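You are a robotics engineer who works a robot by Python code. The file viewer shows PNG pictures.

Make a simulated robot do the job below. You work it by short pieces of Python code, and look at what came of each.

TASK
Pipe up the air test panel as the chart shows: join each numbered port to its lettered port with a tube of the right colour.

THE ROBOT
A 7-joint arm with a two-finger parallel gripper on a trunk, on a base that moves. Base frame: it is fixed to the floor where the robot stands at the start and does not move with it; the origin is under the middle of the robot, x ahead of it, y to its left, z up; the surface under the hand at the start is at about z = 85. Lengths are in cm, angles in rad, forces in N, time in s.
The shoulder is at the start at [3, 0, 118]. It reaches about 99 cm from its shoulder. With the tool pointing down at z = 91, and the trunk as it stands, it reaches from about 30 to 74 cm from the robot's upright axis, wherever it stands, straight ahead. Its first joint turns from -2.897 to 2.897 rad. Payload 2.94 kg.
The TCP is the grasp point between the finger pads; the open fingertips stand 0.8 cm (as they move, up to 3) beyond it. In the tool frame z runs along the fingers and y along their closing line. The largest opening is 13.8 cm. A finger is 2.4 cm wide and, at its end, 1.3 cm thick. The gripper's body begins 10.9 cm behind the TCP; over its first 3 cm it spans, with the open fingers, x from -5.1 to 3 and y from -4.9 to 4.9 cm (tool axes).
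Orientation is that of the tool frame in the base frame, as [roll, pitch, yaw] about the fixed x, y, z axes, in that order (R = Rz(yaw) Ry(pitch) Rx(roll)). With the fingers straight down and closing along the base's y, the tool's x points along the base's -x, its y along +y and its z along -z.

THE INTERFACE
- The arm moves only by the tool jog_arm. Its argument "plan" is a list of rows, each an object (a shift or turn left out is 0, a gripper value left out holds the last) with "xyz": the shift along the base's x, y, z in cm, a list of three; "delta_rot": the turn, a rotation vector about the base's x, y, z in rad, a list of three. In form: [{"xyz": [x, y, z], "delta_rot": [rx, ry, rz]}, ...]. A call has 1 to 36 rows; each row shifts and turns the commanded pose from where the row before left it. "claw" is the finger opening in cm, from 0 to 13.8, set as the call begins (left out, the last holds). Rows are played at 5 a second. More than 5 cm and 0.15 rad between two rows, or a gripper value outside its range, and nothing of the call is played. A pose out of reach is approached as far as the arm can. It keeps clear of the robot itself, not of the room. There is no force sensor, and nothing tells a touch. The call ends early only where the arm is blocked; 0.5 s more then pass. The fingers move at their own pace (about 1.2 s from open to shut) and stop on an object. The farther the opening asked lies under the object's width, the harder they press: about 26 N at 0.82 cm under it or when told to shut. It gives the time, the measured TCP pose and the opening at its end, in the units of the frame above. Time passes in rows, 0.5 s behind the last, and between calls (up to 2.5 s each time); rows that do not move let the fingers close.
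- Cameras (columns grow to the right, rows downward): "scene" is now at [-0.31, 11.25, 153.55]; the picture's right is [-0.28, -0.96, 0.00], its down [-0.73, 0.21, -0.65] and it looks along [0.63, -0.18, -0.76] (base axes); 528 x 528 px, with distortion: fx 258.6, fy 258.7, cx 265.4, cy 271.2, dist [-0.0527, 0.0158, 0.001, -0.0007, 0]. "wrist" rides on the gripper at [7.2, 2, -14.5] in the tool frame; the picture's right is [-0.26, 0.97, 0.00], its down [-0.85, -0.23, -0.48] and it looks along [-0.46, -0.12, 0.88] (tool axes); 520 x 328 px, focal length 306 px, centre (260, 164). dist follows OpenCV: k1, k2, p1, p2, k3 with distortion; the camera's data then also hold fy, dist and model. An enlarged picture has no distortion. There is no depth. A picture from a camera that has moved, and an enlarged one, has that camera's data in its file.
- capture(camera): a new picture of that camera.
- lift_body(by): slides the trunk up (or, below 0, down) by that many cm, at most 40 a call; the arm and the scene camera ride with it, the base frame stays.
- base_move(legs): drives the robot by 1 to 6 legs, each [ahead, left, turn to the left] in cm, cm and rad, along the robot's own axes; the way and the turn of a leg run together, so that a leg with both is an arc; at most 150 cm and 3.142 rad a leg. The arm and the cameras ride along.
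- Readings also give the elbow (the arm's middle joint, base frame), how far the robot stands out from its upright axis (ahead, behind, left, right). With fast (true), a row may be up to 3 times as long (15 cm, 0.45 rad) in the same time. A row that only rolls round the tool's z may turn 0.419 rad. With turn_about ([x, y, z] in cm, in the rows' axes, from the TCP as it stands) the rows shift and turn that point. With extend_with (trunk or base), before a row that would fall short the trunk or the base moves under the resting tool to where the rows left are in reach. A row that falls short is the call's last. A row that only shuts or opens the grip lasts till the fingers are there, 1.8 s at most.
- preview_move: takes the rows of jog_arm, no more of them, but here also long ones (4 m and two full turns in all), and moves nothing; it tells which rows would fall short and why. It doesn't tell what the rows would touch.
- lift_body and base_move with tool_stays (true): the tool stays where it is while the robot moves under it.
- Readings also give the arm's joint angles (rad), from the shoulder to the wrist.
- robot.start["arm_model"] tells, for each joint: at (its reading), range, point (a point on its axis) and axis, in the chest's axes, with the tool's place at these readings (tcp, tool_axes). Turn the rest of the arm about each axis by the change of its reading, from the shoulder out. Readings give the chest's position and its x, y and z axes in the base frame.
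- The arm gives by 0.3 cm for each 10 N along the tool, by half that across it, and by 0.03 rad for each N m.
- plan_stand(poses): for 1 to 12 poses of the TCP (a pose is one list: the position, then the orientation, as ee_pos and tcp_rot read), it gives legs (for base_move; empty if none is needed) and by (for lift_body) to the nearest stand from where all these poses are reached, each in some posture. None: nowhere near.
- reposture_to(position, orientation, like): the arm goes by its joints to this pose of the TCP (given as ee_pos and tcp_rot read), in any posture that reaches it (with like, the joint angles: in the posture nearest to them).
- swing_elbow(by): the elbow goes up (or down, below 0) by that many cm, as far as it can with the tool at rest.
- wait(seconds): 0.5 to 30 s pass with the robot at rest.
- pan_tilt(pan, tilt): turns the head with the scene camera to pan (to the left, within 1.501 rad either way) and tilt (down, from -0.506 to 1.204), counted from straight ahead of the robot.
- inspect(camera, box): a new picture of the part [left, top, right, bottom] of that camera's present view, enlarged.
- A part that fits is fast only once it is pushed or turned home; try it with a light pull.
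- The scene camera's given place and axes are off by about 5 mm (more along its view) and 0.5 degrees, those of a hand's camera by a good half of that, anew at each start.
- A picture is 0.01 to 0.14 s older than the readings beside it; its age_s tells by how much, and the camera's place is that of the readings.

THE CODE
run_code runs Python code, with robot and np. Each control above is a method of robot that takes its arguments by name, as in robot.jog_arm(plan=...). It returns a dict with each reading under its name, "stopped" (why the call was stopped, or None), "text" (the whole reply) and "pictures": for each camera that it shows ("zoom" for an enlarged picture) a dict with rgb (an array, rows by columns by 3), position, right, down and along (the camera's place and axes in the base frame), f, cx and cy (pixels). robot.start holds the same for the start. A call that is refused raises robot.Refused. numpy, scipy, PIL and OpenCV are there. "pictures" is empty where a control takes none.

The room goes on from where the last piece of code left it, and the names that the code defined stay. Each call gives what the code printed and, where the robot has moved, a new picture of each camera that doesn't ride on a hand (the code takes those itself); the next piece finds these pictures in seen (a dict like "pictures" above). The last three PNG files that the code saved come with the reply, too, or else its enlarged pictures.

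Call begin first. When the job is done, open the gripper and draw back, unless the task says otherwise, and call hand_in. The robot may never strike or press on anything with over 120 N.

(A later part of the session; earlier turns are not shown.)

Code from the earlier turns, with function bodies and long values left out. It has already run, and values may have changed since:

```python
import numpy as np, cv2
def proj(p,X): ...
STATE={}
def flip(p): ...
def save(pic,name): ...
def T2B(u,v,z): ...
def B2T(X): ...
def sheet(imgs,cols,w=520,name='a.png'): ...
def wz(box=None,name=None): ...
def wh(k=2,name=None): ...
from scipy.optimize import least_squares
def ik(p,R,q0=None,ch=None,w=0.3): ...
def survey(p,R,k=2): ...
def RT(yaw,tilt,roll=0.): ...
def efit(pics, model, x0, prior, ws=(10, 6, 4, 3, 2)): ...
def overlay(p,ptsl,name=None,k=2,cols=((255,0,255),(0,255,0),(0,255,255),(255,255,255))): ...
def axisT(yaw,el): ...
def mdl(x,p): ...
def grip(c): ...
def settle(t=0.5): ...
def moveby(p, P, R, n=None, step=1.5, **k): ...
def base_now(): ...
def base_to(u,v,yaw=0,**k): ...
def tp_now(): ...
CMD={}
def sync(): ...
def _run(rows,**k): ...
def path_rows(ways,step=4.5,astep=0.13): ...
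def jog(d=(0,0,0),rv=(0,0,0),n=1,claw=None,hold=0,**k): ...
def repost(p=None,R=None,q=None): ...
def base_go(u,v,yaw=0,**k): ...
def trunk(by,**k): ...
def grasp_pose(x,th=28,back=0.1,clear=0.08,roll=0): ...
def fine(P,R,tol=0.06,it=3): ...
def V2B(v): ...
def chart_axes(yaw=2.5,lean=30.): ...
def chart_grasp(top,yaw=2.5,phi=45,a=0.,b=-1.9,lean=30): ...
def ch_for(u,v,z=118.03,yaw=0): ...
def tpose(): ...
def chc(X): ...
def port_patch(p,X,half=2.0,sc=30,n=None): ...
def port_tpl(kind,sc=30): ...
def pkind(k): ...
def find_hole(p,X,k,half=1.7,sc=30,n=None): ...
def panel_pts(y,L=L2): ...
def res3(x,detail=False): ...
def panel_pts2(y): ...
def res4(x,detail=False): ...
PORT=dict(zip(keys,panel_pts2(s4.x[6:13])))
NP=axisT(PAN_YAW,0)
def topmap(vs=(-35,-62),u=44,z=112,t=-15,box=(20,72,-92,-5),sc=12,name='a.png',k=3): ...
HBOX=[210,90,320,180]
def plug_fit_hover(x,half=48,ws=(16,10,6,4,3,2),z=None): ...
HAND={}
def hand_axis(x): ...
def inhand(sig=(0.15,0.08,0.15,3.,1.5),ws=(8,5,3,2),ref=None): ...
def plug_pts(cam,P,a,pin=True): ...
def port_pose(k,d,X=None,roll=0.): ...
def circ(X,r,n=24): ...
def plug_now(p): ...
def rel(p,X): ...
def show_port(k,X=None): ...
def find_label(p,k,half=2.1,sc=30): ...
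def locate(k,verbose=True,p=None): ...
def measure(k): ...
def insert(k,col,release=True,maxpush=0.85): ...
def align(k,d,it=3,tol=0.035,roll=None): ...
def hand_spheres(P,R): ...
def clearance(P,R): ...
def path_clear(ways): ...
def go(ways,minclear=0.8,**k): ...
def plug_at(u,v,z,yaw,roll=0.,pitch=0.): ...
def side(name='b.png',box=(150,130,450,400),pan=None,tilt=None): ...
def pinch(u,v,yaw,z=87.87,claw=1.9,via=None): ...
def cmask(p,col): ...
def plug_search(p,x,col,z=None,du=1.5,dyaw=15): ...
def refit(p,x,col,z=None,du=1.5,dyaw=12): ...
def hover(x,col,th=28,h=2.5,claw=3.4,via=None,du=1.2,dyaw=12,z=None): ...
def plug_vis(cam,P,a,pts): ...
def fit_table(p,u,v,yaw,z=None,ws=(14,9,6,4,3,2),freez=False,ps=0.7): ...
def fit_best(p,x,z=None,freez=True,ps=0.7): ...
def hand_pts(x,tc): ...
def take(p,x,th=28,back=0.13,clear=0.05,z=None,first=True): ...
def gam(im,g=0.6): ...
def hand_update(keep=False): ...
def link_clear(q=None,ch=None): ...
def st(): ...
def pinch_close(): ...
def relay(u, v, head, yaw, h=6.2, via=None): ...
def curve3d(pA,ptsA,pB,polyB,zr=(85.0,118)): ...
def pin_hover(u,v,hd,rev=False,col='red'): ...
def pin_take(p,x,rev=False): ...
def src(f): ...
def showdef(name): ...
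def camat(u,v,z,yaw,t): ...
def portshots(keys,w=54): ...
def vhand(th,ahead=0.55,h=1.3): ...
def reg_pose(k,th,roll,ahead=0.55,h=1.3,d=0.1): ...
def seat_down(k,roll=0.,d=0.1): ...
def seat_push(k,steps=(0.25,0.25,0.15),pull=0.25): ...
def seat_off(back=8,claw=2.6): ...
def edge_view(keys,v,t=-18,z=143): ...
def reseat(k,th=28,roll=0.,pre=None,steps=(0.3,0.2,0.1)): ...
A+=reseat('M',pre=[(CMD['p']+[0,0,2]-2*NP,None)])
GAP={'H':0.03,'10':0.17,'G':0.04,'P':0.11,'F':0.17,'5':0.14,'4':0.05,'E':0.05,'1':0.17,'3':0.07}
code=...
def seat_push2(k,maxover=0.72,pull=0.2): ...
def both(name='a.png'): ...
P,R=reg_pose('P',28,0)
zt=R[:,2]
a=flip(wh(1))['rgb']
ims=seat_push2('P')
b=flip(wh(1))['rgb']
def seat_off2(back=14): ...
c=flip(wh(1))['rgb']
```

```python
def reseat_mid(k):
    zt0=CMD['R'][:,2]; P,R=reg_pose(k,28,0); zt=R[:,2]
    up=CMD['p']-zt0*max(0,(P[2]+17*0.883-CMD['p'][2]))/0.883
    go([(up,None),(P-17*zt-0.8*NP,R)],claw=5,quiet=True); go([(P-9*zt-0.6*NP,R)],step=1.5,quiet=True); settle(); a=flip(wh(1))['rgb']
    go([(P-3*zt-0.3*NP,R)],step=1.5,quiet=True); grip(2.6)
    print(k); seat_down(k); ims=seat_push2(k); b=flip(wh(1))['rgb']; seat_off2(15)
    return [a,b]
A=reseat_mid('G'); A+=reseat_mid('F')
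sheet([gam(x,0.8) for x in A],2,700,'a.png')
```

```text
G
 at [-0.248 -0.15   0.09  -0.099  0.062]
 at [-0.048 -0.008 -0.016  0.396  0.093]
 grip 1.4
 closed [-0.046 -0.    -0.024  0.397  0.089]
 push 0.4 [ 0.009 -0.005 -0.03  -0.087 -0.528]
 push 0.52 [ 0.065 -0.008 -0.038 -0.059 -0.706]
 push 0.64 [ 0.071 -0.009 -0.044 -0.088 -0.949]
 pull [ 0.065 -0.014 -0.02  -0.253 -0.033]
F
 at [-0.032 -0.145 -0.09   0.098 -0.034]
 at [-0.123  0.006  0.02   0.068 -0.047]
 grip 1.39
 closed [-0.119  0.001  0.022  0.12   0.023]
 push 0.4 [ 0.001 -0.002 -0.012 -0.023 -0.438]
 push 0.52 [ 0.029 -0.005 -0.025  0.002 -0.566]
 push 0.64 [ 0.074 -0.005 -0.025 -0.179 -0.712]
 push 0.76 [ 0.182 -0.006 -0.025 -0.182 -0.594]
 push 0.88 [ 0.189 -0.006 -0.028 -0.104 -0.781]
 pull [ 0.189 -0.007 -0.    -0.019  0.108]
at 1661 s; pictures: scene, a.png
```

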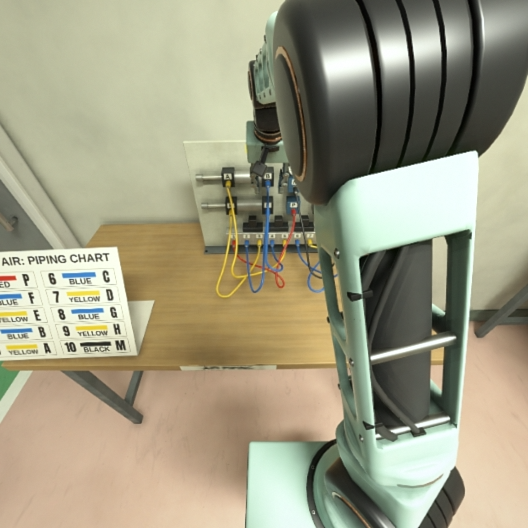

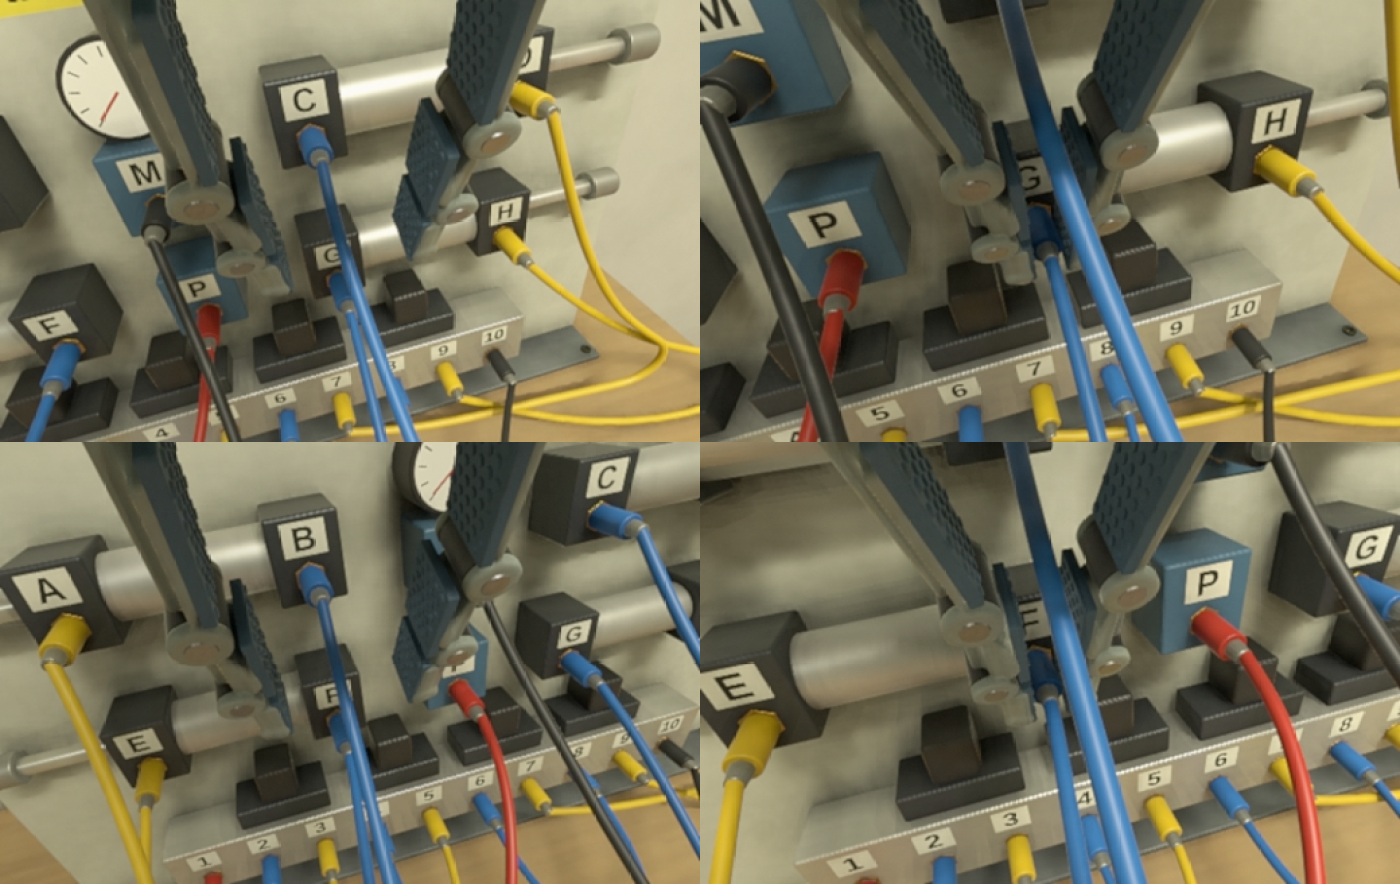

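```python
go([(CMD['p']-4*CMD['R'][:,2]-2*NP,None)],quiet=True)
base_go(-7,-36)
A=reseat_mid('E')
sheet([gam(x,0.8) for x in A],2,700,'a.png'); print(STATE['q'])
```

```text
base [ -7.11 -36.26  -0.59] None tcp [ 52.801 -24.007 122.81 ]
E
 at [-0.036 -0.082  0.109  0.056  0.049]
 at [-0.137 -0.076  0.015  0.032  0.004]
 grip 1.41
 closed [-0.148 -0.051  0.003  0.08  -0.002]
 push 0.4 [ 0.015  0.004 -0.011 -0.208 -0.445]
 push 0.52 [ 0.057  0.008 -0.014 -0.121 -0.484]
 push 0.64 [ 0.061  0.005 -0.015 -0.13  -0.713]
 pull [ 0.059 -0.    -0.002 -0.266  0.165]
[-0.593, 0.337, -0.525, 1.522, 0.154, 0.843, 0.035]
at 1685 s; pictures: scene, a.png
```

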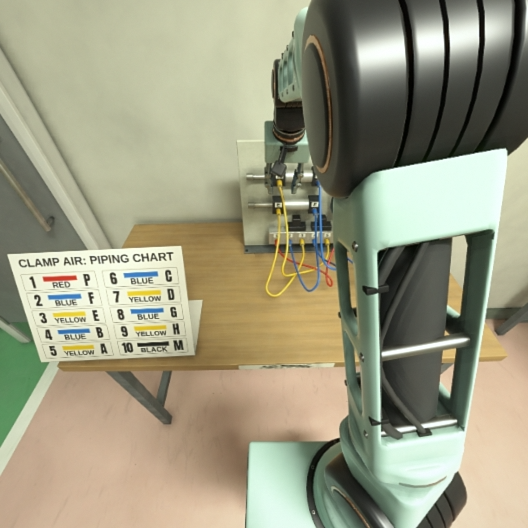

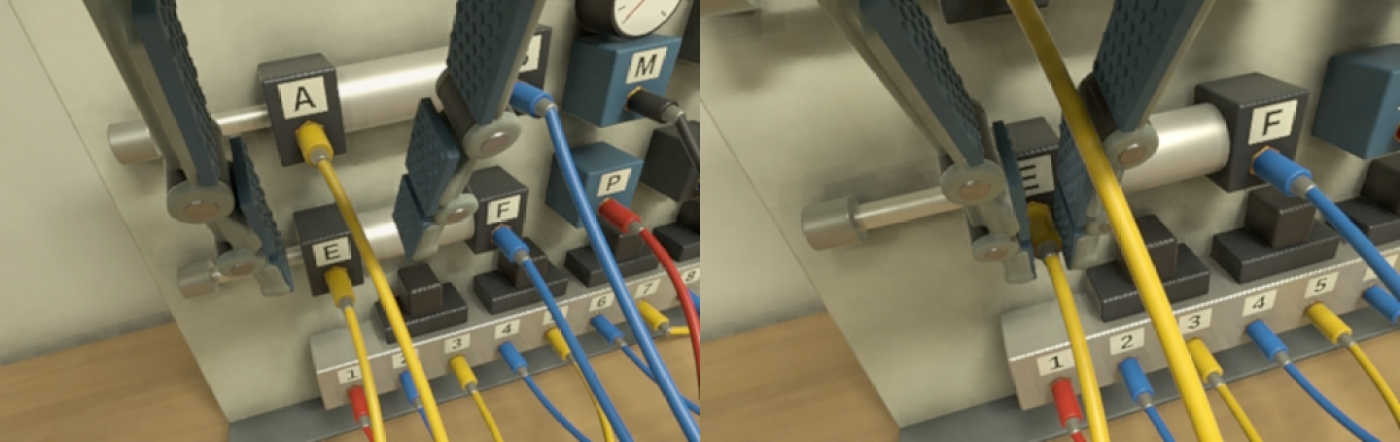

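```python
showdef('openmask'); showdef('hand_spheres'); showdef('wh')
go([(CMD['p']-4*CMD['R'][:,2]-3*NP,None)],quiet=True)
def lookat(C,T):
    # tool pose (no roll) whose camera sits at C (table coords) and looks roughly at T
    d=np.array(T,float)-np.array(C,float); yaw=np.degrees(np.arctan2(d[1],d[0])); t=np.degrees(np.arctan2(np.hypot(d[0],d[1]),-d[2]))-24
    return camat(*C,yaw+0,t)
VIEWS=[]
for C,T in [((38,-36,138),(56,-36,98)),((36,-8,128),(56,-38,98)),((22,-36,122),(56,-38,100))]:
    P,R=lookat(C,T); print(B2T(P),clearance(P,R)); VIEWS.append(survey(P,R,2))
base_go(-8,-55)
for C,T in [((38,-58,138),(56,-58,98)),((34,-72,128),(56,-48,98)),((22,-62,122),(56,-62,100))]:
    P,R=lookat(C,T); print(B2T(P),clearance(P,R)); VIEWS.append(survey(P,R,2))
sheet([flip(v)['rgb'] for v in VIEWS],2,780,'a.png')
```

```text
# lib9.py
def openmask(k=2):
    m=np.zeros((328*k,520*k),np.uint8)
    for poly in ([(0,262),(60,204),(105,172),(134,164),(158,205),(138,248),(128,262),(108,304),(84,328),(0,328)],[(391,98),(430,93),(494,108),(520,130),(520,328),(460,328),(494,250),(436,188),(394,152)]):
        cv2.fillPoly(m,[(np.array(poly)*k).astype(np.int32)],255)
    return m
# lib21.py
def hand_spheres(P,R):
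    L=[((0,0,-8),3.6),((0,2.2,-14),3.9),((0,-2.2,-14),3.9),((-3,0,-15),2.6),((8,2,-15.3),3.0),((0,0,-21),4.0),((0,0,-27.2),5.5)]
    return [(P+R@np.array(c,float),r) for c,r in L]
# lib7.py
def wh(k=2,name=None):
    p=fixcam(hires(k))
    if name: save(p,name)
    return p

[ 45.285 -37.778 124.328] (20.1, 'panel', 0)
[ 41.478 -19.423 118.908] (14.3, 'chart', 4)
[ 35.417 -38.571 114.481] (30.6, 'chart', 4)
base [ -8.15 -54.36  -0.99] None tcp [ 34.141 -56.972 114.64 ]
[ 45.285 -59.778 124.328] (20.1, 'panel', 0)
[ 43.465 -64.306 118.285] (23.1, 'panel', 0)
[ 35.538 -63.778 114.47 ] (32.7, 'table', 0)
at 1706 s; pictures: scene, a.png
```

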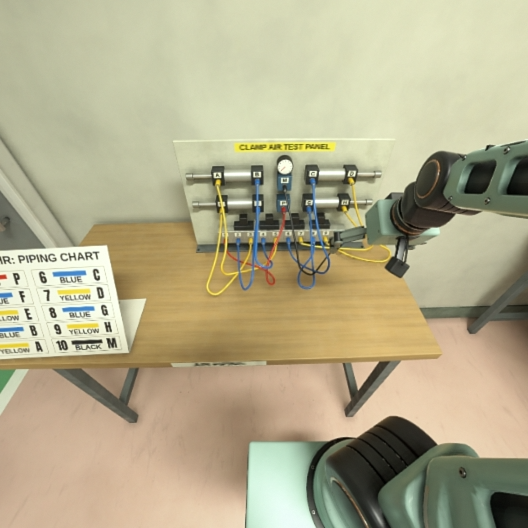

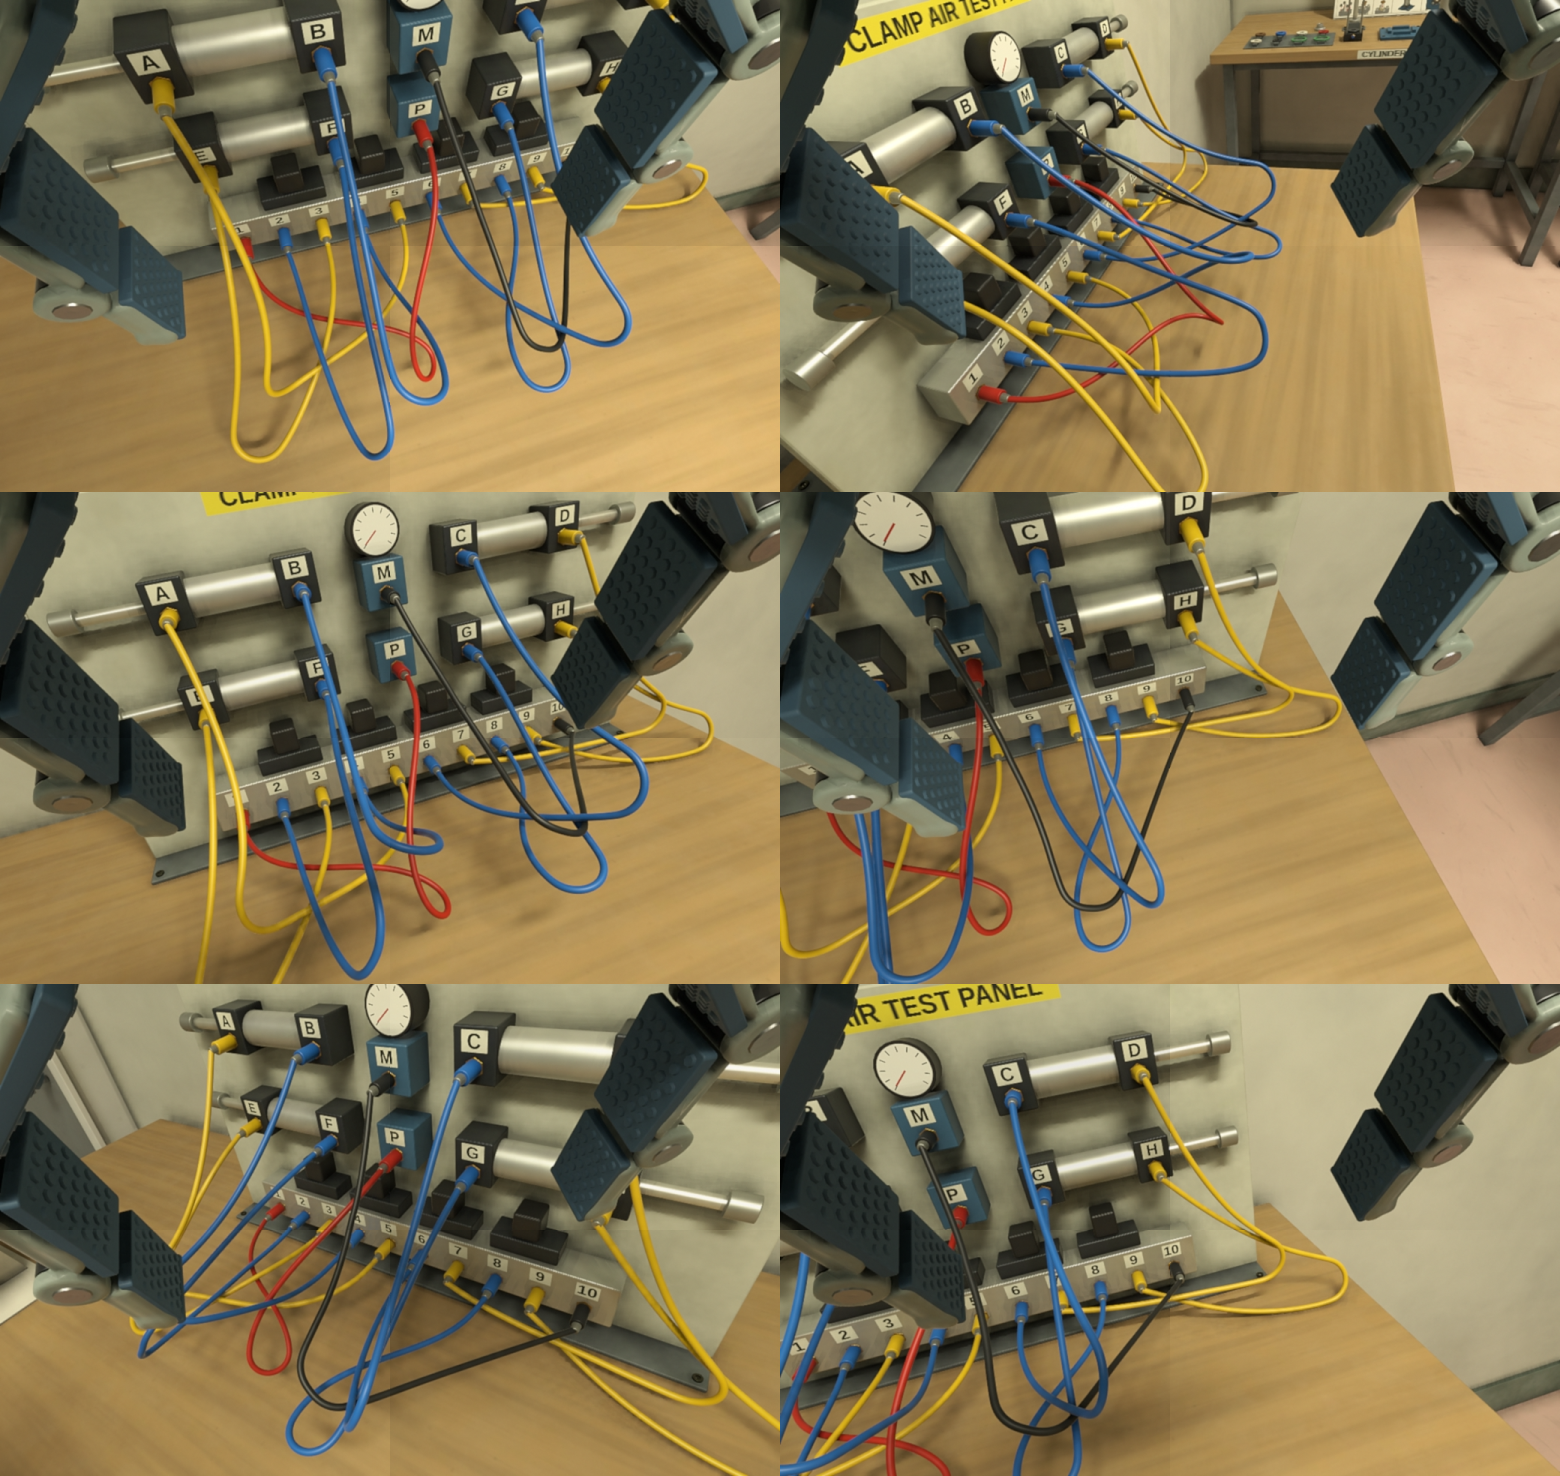

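```python
code='''
from scipy.interpolate import BSpline, CubicSpline
from scipy import ndimage as ndi
def cmask(im,col):
    h=cv2.cvtColor(im,cv2.COLOR_RGB2HSV).astype(int); H,S,V=h[...,0],h[...,1],h[...,2]
    if col=='blue': return (H>98)&(H<115)&(S>135)&(V>70)
    if col=='red': return ((H<8)|(H>172))&(S>150)&(V>70)
    if col=='yellow': return (H>=21)&(H<30)&(S>185)&(V>110)
    if col=='black': return (V<75)&(S<110)
def ridge_dt(m):
    return ndi.gaussian_filter(ndi.distance_transform_edt(~m)-np.minimum(ndi.distance_transform_edt(m),4)+4,1.5)
NC=13; _kn=np.r_[[0]*3,np.linspace(0,1,NC-2),[1]*3]; _s=np.linspace(0,1,70); BB=BSpline.design_matrix(_s,_kn,3).toarray()
def b2t_all(X): return np.array([B2T(x) for x in X])
def fit_tube(a,b,mid,col,views,w=1.0):
    A=PORT[a]-NP*3.3; B=PORT[b]-NP*3.3; pts=np.array([A]+list(mid)+[B]); d=np.r_[0,np.cumsum(np.linalg.norm(np.diff(pts,axis=0),axis=1))]
    X0=CubicSpline(d/d[-1],pts,bc_type='natural')(_s); C0=np.linalg.lstsq(BB,X0,rcond=None)[0]
    D=[v.setdefault('dt_'+col,None) for v in views]
    for v in views:
        if v['dt_'+col] is None: v['dt_'+col]=ridge_dt(cmask(v['rgb'],col))
    def curve(x): return BB@np.vstack([A,x.reshape(-1,3),B])
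    x=C0[1:-1].ravel()
    for fs in (15,6,3):
        X=curve(x); W=[]
        for v in views:
            uv=proj(v,X); H,Wd=v['rgb'].shape[:2]; ok=(uv[:,0]>5)&(uv[:,0]<Wd-5)&(uv[:,1]>5)&(uv[:,1]<H-5)
            ok[ok]&=v['mask'][uv[ok,1].astype(int),uv[ok,0].astype(int)]==0; W.append(ok)
        def f(x):
            X=curve(x); r=[]
            for v,ok in zip(views,W):
                uv=proj(v,X); e=ndi.map_coordinates(v['dt_'+col],[uv[:,1],uv[:,0]],order=1,mode='nearest'); r.append(ok*fs*np.sqrt(np.log1p((e/fs)**2)))
            L=np.linalg.norm(np.diff(X,axis=0),axis=1)
            return np.concatenate(r+[np.diff(X,2,axis=0).ravel()*22*w,(L-L.mean())*25,(x-C0[1:-1].ravel())*0.4])
        x=least_squares(f,x,max_nfev=25).x
    return curve(x)
def draw_tubes(v,T):
    return overlay(v,[X[::2] for X in T.values()],k=1)
'''
open('lib35.py','w').write(code); exec(code); showdef('tri'); showdef('overlay')
FV=[flip(v) for v in VIEWS]
def tri2(obs):
    A=np.zeros((3,3));b=np.zeros(3)
    for i,(x,y) in obs.items():
        p=FV[i]; x/=0.75;y/=0.75; d=np.array(p['along'])+np.array(p['right'])*(x-p['cx'])/p['f']+np.array(p['down'])*(y-p['cy'])/p['f']; d/=np.linalg.norm(d); M=np.eye(3)-np.outer(d,d); A+=M; b+=M@np.array(p['position'])
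    return np.linalg.solve(A,b)
TIPS={'3E':tri2({0:(257,460),4:(135,342)}),'5A':tri2({0:(275,392),1:(378,410),2:(262,438)}),'2F':tri2({0:(375,457),1:(483,350),2:(362,483)}),'4B':tri2({0:(430,402),1:(470,252),2:(432,353)}),
'1P':tri2({0:(428,378),1:(440,322),2:(440,423),4:(270,388)}),'10M':tri2({0:(550,349),1:(474,222),2:(572,340),3:(310,417)}),'8G':tri2({0:(548,389),1:(497,245),2:(582,397),3:(322,456)}),'6C':tri2({0:(620,340),1:(493,180),2:(645,298),3:(376,408)}),
'7D':tri2({3:(510,205),5:(500,272)}),'9H':tri2({3:(558,218),5:(566,298),2:(710,240)})}
for k,v in TIPS.items(): print(k,B2T(v))
sheet([ (np.dstack([cmask(FV[i]['rgb'],'red'),cmask(FV[i]['rgb'],'yellow'),cmask(FV[i]['rgb'],'blue')])*255+cmask(FV[i]['rgb'],'black')[...,None]*90).astype(np.uint8) for i in (0,4)],2,780,'a.png')
```

```text
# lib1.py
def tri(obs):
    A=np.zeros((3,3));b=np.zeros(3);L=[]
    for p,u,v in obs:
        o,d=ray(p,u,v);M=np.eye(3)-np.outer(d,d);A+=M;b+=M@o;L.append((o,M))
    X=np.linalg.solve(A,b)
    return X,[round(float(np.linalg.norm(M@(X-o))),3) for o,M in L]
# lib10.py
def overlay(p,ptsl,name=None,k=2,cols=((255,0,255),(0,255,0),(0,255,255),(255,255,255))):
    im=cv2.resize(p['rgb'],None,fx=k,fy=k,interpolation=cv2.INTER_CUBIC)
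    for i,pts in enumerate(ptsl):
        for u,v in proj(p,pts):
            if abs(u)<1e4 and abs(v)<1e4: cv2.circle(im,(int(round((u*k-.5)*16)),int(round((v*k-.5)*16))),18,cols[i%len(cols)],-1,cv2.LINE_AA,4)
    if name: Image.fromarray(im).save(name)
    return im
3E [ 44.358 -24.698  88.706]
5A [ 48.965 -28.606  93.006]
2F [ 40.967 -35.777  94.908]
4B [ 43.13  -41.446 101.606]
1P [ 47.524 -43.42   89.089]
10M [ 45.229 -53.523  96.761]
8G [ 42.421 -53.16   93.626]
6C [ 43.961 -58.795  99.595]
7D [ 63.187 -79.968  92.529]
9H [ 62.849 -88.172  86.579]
at 1706 s; pictures: a.png
```

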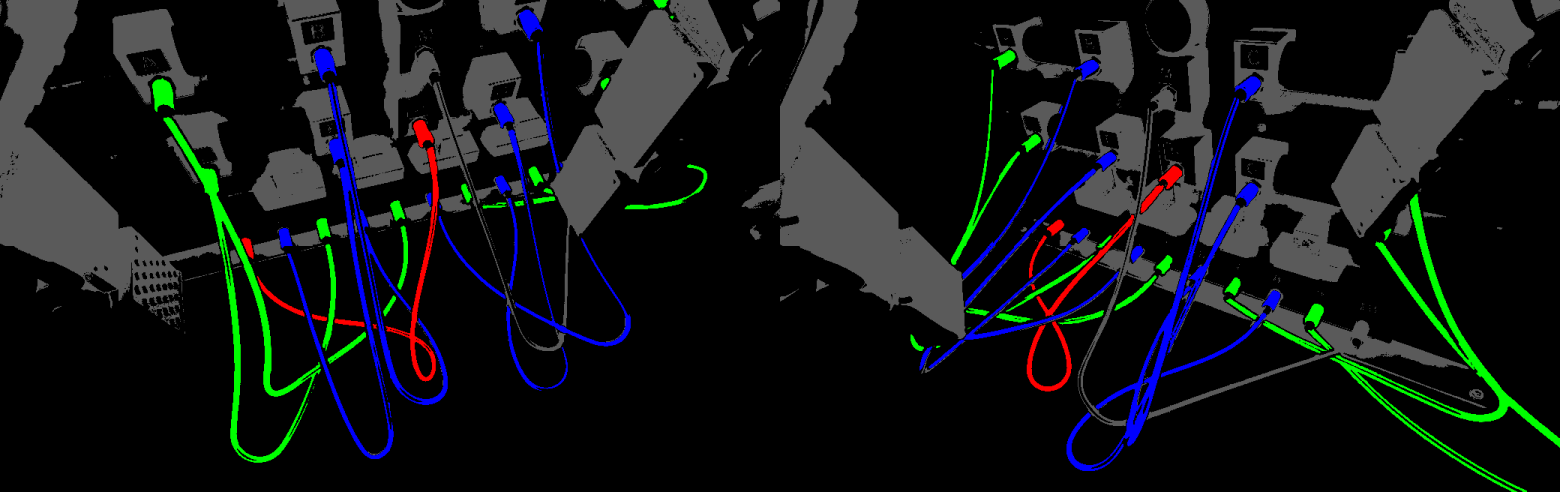

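```python
t_=lambda *a:T2B(*a)
INIT={'3E':('3','E','yellow',[t_(54,-33,89.5),t_(46,-27,88),TIPS['3E']+[0,0,0.5],t_(48,-24,93),t_(56,-26.5,99)]),
'5A':('5','A','yellow',[t_(58,-43,90),t_(52,-35,90.5),TIPS['5A'],t_(52,-28.5,100),t_(58,-29,108)]),
'2F':('2','F','blue',[t_(53,-32,91),t_(44,-33.5,92),TIPS['2F'],t_(44,-37,97.5),t_(54,-38,100.5)]),
'4B':('4','B','blue',[t_(55,-42,93),t_(46,-43,97.5),TIPS['4B'],t_(46,-39,104.5),t_(55,-39,108)]),
'1P':('1','P','red',[t_(58,-30,89.5),t_(53,-37,90.5),t_(50,-43,90.5),TIPS['1P'],t_(49,-42,92),t_(54,-44,98),t_(60,-47,102)]),
'10M':('10','M','black',[t_(55,-62,92),t_(47,-56,95),TIPS['10M'],t_(47,-51.5,99.5),t_(55,-50,105)]),
'8G':('8','G','blue',[t_(56,-56,90.5),t_(47,-51.5,91),TIPS['8G'],t_(45,-55.5,96),t_(55,-56.5,100)]),
'6C':('6','C','blue',[t_(57,-50,92),t_(48,-55,95.5),TIPS['6C'],t_(46,-60,103),t_(55,-58,108)]),
'7D':('7','D','yellow',[t_(63.5,-65,89),t_(63,-76,89.5),TIPS['7D'],t_(63.5,-76,99),t_(64,-71,108)]),
'9H':('9','H','yellow',[t_(63,-72,88),t_(61,-82,86),TIPS['9H'],t_(63.5,-84,91),t_(64.5,-76,97)])}
TUBES={k:fit_tube(a,b,m,c,VIEWS) for k,(a,b,c,m) in INIT.items()}
for k,X in TUBES.items(): print(k,round(np.linalg.norm(np.diff(X,axis=0),axis=1).sum(),1))
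def dt(v,T):
    im=v['rgb'].copy()
    for X in T.values():
        for u,w in proj(v,X[::2]):
            if abs(u)<3e3 and abs(w)<3e3: cv2.circle(im,(int(u),int(w)),3,(255,0,255),-1)
    return im
sheet([dt(v,TUBES) for v in FV],2,780,'a.png')
```

```text
3E 51.8
5A 52.7
2F 52.4
4B 52.6
1P 52.5
10M 52.6
8G 52.2
6C 52.4
7D 53.1
9H 53.1
at 1706 s; pictures: a.png
```

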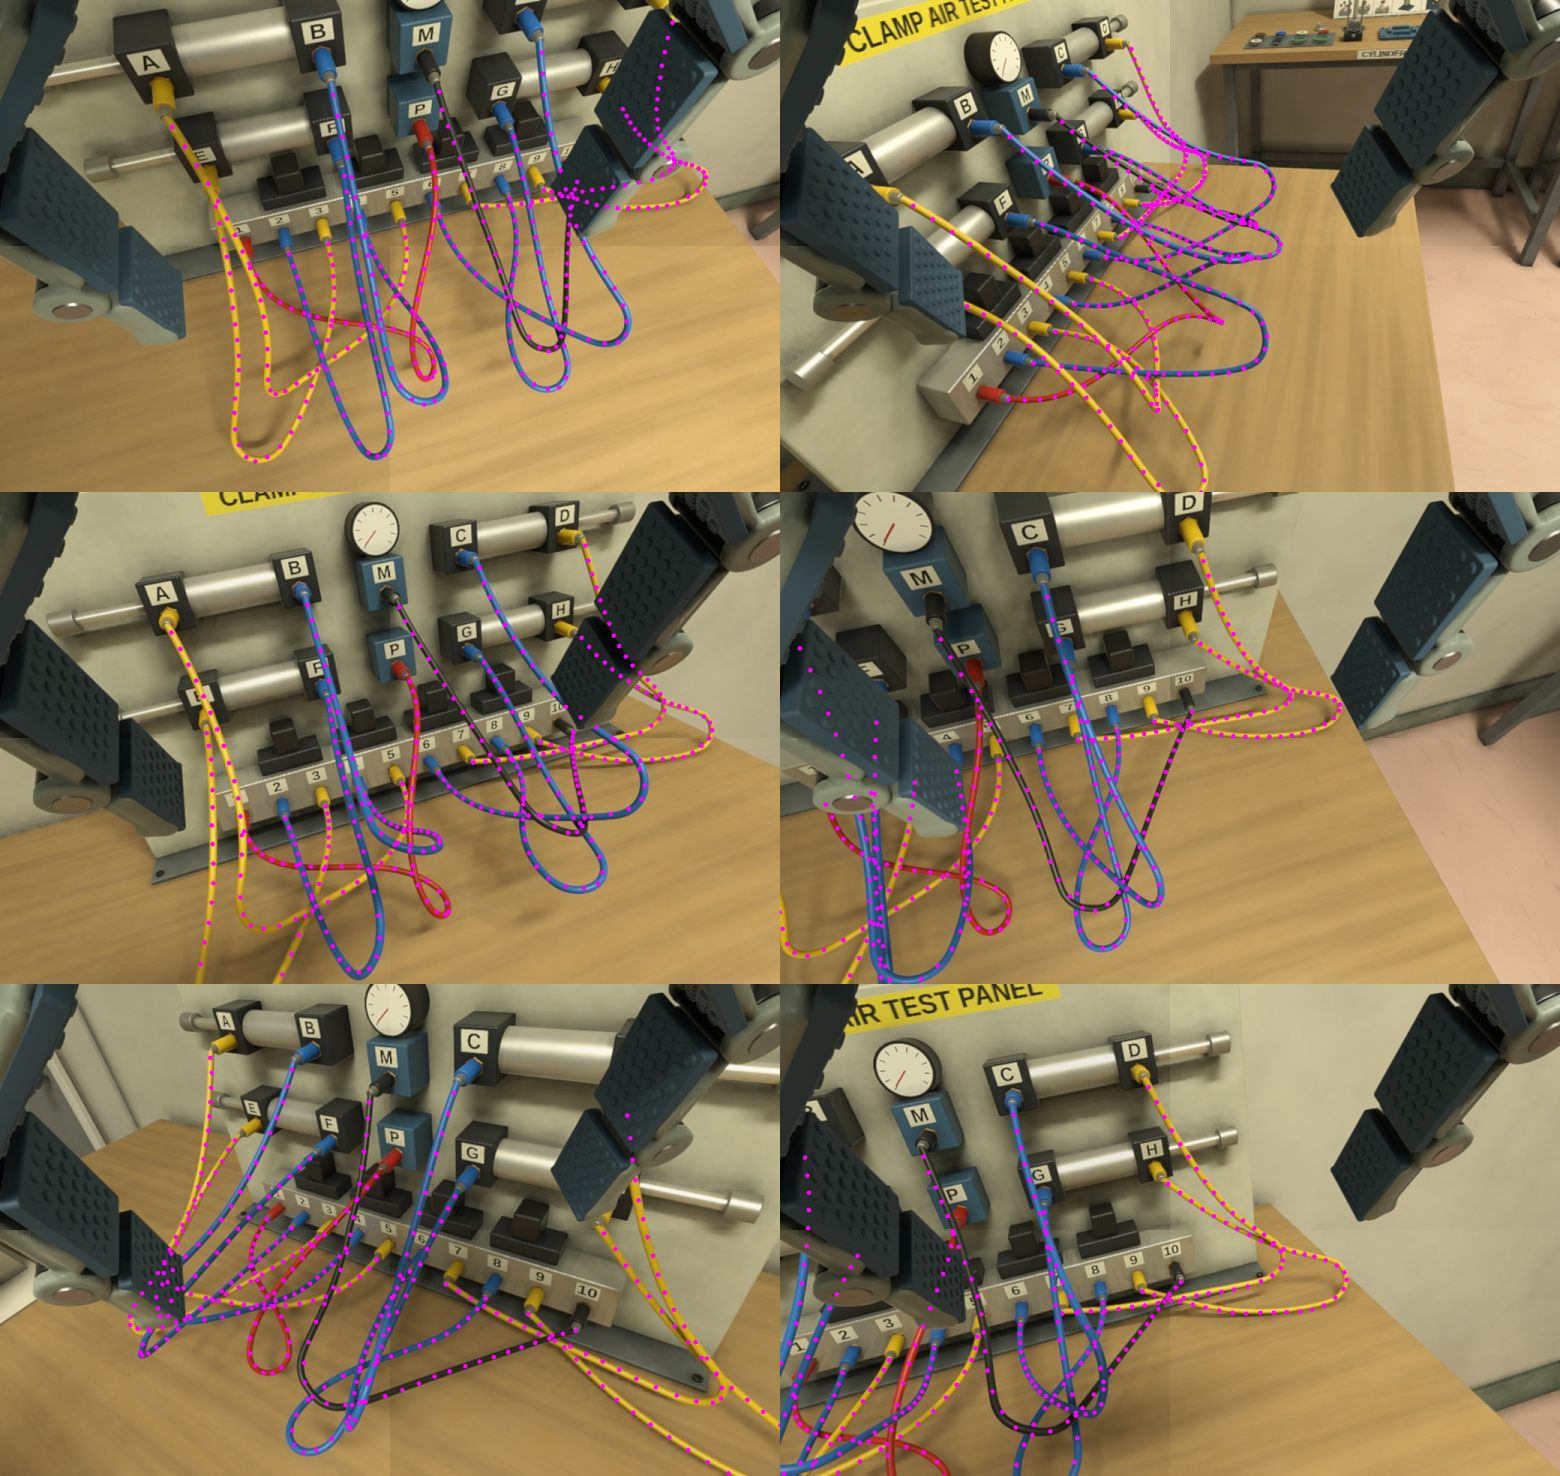

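```python
code='''
def sd_box(p,lo,hi):
    c=(np.array(lo)+hi)/2;h=(np.array(hi)-lo)/2;q=np.abs(p-c)-h
    return np.linalg.norm(np.maximum(q,0),axis=-1)+np.minimum(q.max(-1),0)
def sd_cap(p,a,b,r):
    a=np.array(a,float);b=np.array(b,float);t=np.clip((p-a)@(b-a)/((b-a)@(b-a)),0,1); return np.linalg.norm(p-a-t[:,None]*(b-a),axis=1)-r
def hand_sd(X,P,R,g=2.6):
    p=(X-P)@R; q=p.copy(); q[:,1]=np.abs(q[:,1])
    parts=[sd_box(q,(-1.2,g/2,-0.5),(1.2,g/2+1.4,2.93)),sd_cap(q,(0,g/2+1.0,-0.5),(0,g/2+1.6,-4.3),1.25),sd_cap(q,(0,g/2+1.6,-4.3),(0,3.8,-11),1.35),
           sd_box(p,(-5.1,-4.9,-19.5),(3.0,4.9,-10.9)),sd_cap(p,(7.8,2,-15),(3,1,-17.5),2.4),sd_cap(p,(0,0,-21),(0,0,-34),4.8)]
    return np.array(parts)
def hard_pts():
    L=[];N=[]
    for k,X in PORT.items():
        for d in (0.7,1.5,2.3,2.9): L.append(X-NP*d);N.append(k)
    return np.array(L),np.array(N)
def face_pts():
    L=[]
    for k,X in PORT.items():
        if k.isdigit(): L+=[X+T2B(0,dv,dz)-T2B(0,0,0) for dv in (-2.3,0,2.3) for dz in (-1.5,1,3.5)]
        else: L+=[X+T2B(0,dv,dz)-T2B(0,0,0) for dv in (-2,0,2) for dz in (-1.5,1,3.7)]
    L+=[T2B(70,v,z) for v in np.arange(-81,-14,1.5) for z in (104,114)]+[T2B(73,v,z) for v in np.arange(-81,-14,2.5) for z in np.arange(86,125,3)]+[T2B(u,v,84.9) for u in np.arange(40,70,2) for v in np.arange(-90,-5,2)]
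    return np.array(L)
HP,HN=hard_pts(); FP=face_pts()
def eval_pose(k,P,R,g=2.6):
    hard=min(hand_sd(HP[HN!=k],P,R,g).min()-0.7,hand_sd(FP,P,R,g)[1:].min()); pen={}
    for n,X in TUBES.items():
        d=hand_sd(X,P,R,g)-0.3; m=d.min()
        if m<0: pen[n]=(round(float(-m),1),int(np.unravel_index(d.argmin(),d.shape)[0]))
    return hard,pen
'''
open('lib36.py','w').write(code); exec(code)
for k in ['1','3','4','5','10','H']:
    res=[]
    for th in range(15,80,5):
        for roll in range(-80,81,5):
            P,R=reg_pose(k,th,roll); zt=R[:,2]; h,pen=eval_pose(k,P,R)
            if h<0.5: continue
            for s in (3,6,9,13,17):
                h2,p2=eval_pose(k,P-s*zt-0.3*NP,R); h=min(h,h2)
                for n,v in p2.items():
                    if v[0]>pen.get(n,(0,))[0]: pen[n]=v
            res.append((round(sum(v[0] for v in pen.values()),1),-round(h,1),th,roll,pen))
    res.sort(key=lambda r:r[:2]); print(k)
    for r in res[:7]: print('  ',r)
HAND.clear()
P,R=reg_pose('1',30,40); print('roll +40 hand dir',B2T(-R[:,2]))
```

```text
1
   (0, np.float64(-2.6), 40, -80, {})
   (0, np.float64(-2.6), 45, -80, {})
   (0, np.float64(-2.4), 35, -80, {})
   (0, np.float64(-2.4), 35, -75, {})
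   (0, np.float64(-2.4), 40, -75, {})
   (0, np.float64(-2.4), 45, -75, {})
   (0, np.float64(-2.3), 35, -70, {})
3
   (1.5, np.float64(-0.5), 20, -10, {'5A': (0.8, 3), '2F': (0.7, 2)})
   (1.7, np.float64(-0.7), 25, -10, {'5A': (0.8, 3), '2F': (0.9, 2)})
   (2.0, np.float64(-0.7), 30, -10, {'5A': (0.9, 2), '2F': (1.1, 2), '4B': (0.0, 3)})
   (2.3, np.float64(-0.7), 35, -10, {'5A': (0.8, 3), '2F': (1.3, 3), '4B': (0.2, 3)})
   (2.5, np.float64(-1.0), 30, -5, {'2F': (1.3, 2), '4B': (1.2, 3)})
   (2.5, np.float64(-0.5), 40, -15, {'5A': (1.9, 3), '2F': (0.6, 3)})
   (2.6, np.float64(-0.7), 40, -10, {'5A': (0.7, 3), '2F': (1.5, 3), '4B': (0.4, 3)})
4
   (1.7, np.float64(-0.6), 40, 15, {'2F': (0.1, 2), '1P': (1.1, 1), '10M': (0.5, 3)})
   (2.4, np.float64(-0.6), 45, 15, {'4B': (1.3, 4), '1P': (0.9, 0), '10M': (0.2, 3)})
   (2.5, np.float64(-0.5), 35, 15, {'2F': (0.1, 2), '1P': (1.4, 1), '10M': (1.0, 3)})
   (2.7, np.float64(-0.5), 30, 15, {'2F': (0.1, 2), '1P': (1.3, 2), '10M': (1.3, 3)})
   (3.2, np.float64(-0.6), 55, 15, {'4B': (1.9, 4), '1P': (1.3, 3)})
   (3.3, np.float64(-0.8), 35, 10, {'2F': (1.0, 2), '4B': (0.9, 3), '1P': (1.4, 2)})
   (3.3, np.float64(-0.8), 40, 10, {'2F': (0.8, 2), '4B': (1.0, 3), '1P': (1.5, 2)})
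5
   (1.7, np.float64(-1.2), 35, 0, {'10M': (1.5, 3), '1P': (0.2, 0)})
   (1.7, np.float64(-1.0), 35, -5, {'4B': (0.4, 3), '10M': (0.4, 3), '1P': (0.9, 1)})
   (1.8, np.float64(-1.0), 40, -5, {'4B': (1.1, 4), '1P': (0.5, 1), '10M': (0.2, 3)})
   (2.3, np.float64(-0.9), 30, 0, {'10M': (1.8, 3), '1P': (0.5, 1)})
   (2.3, np.float64(-0.7), 30, -5, {'4B': (0.5, 3), '1P': (1.2, 1), '10M': (0.6, 3)})
   (2.4, np.float64(-1.2), 40, 0, {'4B': (0.9, 4), '1P': (0.1, 3), '10M': (1.4, 3)})
   (2.6, np.float64(-1.1), 35, 5, {'10M': (2.6, 3)})
10
   (0, np.float64(-1.6), 35, 50, {})
   (0, np.float64(-1.5), 30, 50, {})
   (0.0, np.float64(-1.5), 40, 50, {'7D': (0.0, 0)})
   (0.0, np.float64(-1.5), 45, 50, {'7D': (0.0, 0)})
   (0.0, np.float64(-1.4), 60, 45, {'7D': (0.0, 0)})
   (0, np.float64(-1.3), 30, 45, {})
   (0, np.float64(-1.3), 35, 45, {})
H
   (0, np.float64(-3.2), 60, -40, {})
   (0, np.float64(-3.2), 60, -35, {})
   (0, np.float64(-3.2), 65, -40, {})
   (0.0, np.float64(-3.2), 65, -35, {'7D': (0.0, 1)})
   (0, np.float64(-3.1), 55, -40, {})
   (0, np.float64(-3.1), 55, -35, {})
   (0, np.float64(-3.1), 60, -50, {})
roll +40 hand dir [-0.492 -0.563  0.663]
at 1706 s; pictures: none, as the robot has not moved
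```

```python
def show_opts(k,ths,rolls):
    for th in ths:
        for roll in rolls:
            P,R=reg_pose(k,th,roll); zt=R[:,2]; h,pen=eval_pose(k,P,R)
            for s in (2,4,6,9,13,17):
                h2,p2=eval_pose(k,P-s*zt-0.3*NP,R); h=min(h,h2)
                for n,v in p2.items():
                    if v[0]>pen.get(n,(0,))[0]: pen[n]=v
            print(k,th,roll,round(h,1),pen)
show_opts('1',(28,35),(-25,-35,-45)); show_opts('10',(35,45,55),(0,10,20,30,45)); show_opts('H',(28,40),(0,-10,-20))
HAND.clear()
```

```text
1 28 -25 0.9 {'3E': (0.4, 2)}
1 28 -35 1.0 {}
1 28 -45 1.3 {}
1 35 -25 1.0 {'3E': (0.9, 2)}
1 35 -35 1.1 {}
1 35 -45 1.4 {}
10 35 0 1.2 {}
10 35 10 1.1 {}
10 35 20 0.9 {}
10 35 30 0.9 {}
10 35 45 1.3 {}
10 45 0 1.2 {}
10 45 10 1.1 {}
10 45 20 0.9 {}
10 45 30 0.9 {}
10 45 45 1.3 {}
10 55 0 1.1 {'10M': (0.1, 0)}
10 55 10 1.1 {}
10 55 20 0.9 {}
10 55 30 0.9 {}
10 55 45 1.3 {}
H 28 0 2.3 {'7D': (1.3, 1)}
H 28 -10 2.1 {'7D': (1.2, 1)}
H 28 -20 1.7 {'7D': (0.7, 1)}
H 40 0 2.7 {'7D': (1.1, 1)}
H 40 -10 2.7 {'7D': (0.8, 1)}
H 40 -20 2.7 {'7D': (0.5, 1)}
at 1706 s; pictures: none, as the robot has not moved
```

```python
base_go(-8,-62); trunk(-7)
P,R=reg_pose('10',40,0); zt=R[:,2]
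go([(P-20*zt-2*NP,R)],claw=2.6,quiet=True); go([(P-10*zt-0.3*NP,R)],step=2,quiet=True); settle(); a=flip(wh(1))['rgb']
go([(P-3*zt-0.3*NP,R)],step=1.5,quiet=True); settle(); b=flip(wh(1))['rgb']; print(STATE['q'],link_clear())
sheet([gam(a,0.8),gam(b,0.8)],2,780,'a.png')
```

```text
base [ -8.21 -61.82  -1.17] None tcp [ 35.921 -70.958 114.59 ]
trunk left [-30.7, 14.7] None
[-0.234, 0.618, -0.468, 1.742, 1.264, 0.339, -1.211] (17.4, 'panel')
at 1716 s; pictures: scene, a.png
```

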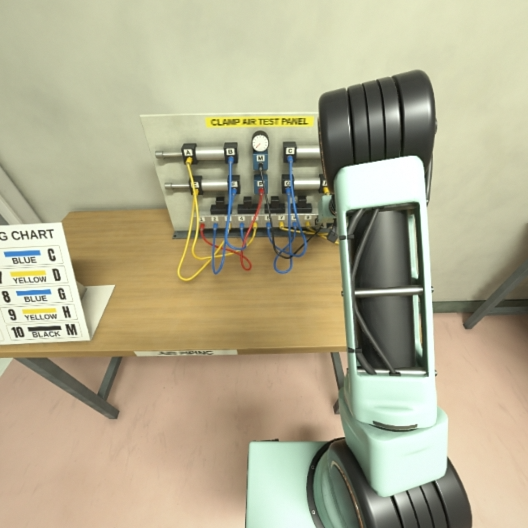

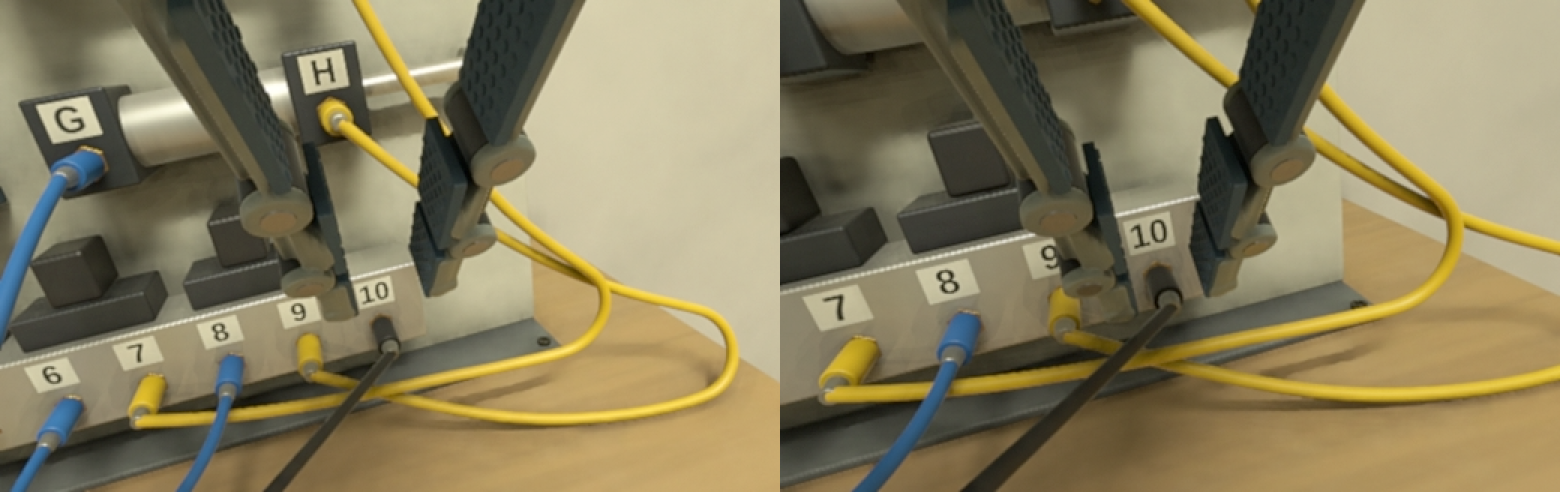

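```python
seat_down('10'); a=flip(wh(1))['rgb']
ims=seat_push2('10'); b=flip(wh(1))['rgb']
grip(2.6); go([(P-3*zt-0.3*NP,R),(P-16*zt-1.5*NP,R)],step=1.5,quiet=True)
trunk(6)
P,R=reg_pose('H',50,-30); zt=R[:,2]; print(eval_pose('H',P,R))
go([(P-12*zt-1*NP,R)],quiet=True); go([(P-3*zt-0.3*NP,R)],step=1.5,quiet=True); settle(); c=flip(wh(1))['rgb']; print(STATE['q'])
sheet([gam(x,0.8) for x in (a,b,c)],2,700,'a.png')
```

```text
at [-0.111 -0.196  0.002 -0.002 -0.035]
 at [-0.027  0.03  -0.01  -0.029  0.013]
 grip 1.4
 closed [-0.105 -0.02   0.007 -0.026 -0.002]
 push 0.4 [ 0.07   0.025 -0.026  0.12  -0.298]
 push 0.52 [ 0.207  0.036 -0.042  0.097 -0.335]
 push 0.64 [ 0.212  0.01  -0.032 -0.015 -0.425]
 pull [ 0.168 -0.01  -0.01  -0.156  0.048]
trunk left [-36.7, 8.7] None
(np.float64(2.9728675450355935), {'7D': (0.1, 1)})
[-0.71, 0.616, -0.791, 1.902, 0.517, -0.117, -0.599]
at 1736 s; pictures: scene, a.png
```

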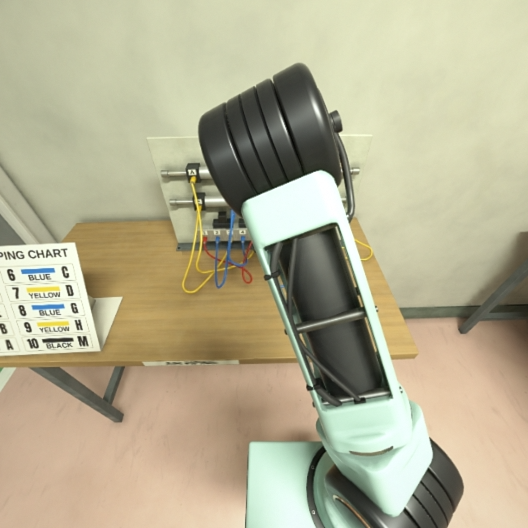

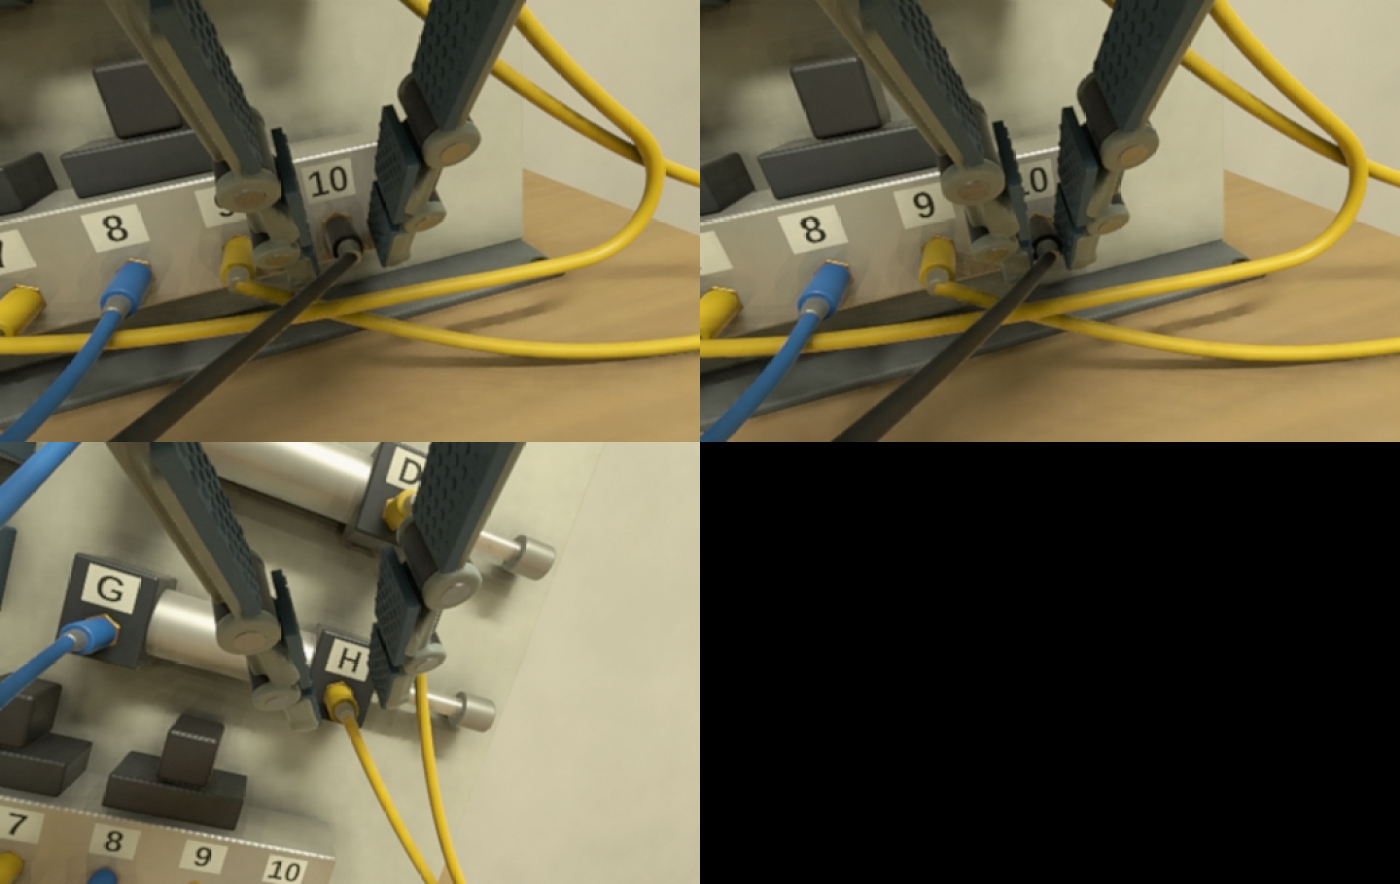

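```python
seat_down('H',-30); a=flip(wh(1))['rgb']
ims=seat_push2('H'); b=flip(wh(1))['rgb']
grip(2.6); go([(P-3*zt-0.3*NP,R),(P-14*zt-1.0*NP,R)],step=1.5,quiet=True)
go([(T2B(48,-60,124),RT(0,20))],quiet=True)
base_go(-7,-30); trunk(-4)
P,R=reg_pose('1',30,-38); zt=R[:,2]; print(eval_pose('1',P,R))
for s in (22,10,0):
    q,e=ik(P-s*zt,R,q0=STATE['q']); print(np.round(q,2),round(e,2),link_clear(q),clearance(P-s*zt,R))
sheet([gam(x,0.8) for x in (a,b)],2,700,'a.png')
```

```text
at [-0.117  0.163  0.133  0.192 -0.036]
 at [-0.149 -0.081  0.035 -0.387 -0.06 ]
 grip 1.39
 closed [-0.028 -0.077  0.02  -0.359 -0.042]
 push 0.4 [-0.001  0.011 -0.017 -0.234 -0.23 ]
 push 0.52 [ 0.005  0.023 -0.021 -0.303 -0.3  ]
 pull [ 0.017  0.032 -0.013  0.057  0.156]
base [ -6.88 -29.72  -0.02] None tcp [ 49.138 -26.711 123.98 ]
trunk left [-32.7, 12.7] None
(np.float64(1.1159502400799277), {})
[-0.63  0.51 -0.04  1.59 -0.92  1.1   0.86] 0.0 (8.6, 'chart') (0.7, 'chart', 4)
[-0.48  0.67 -0.06  1.57 -1.02  0.9   0.91] 0.0 (2.2, 'chart') (2.2, 'chart', 6)
[-0.37  0.85 -0.08  1.46 -1.09  0.77  0.93] 0.0 (5.2, 'chart') (3.8, 'panel', 0)
at 1755 s; pictures: scene, a.png
```

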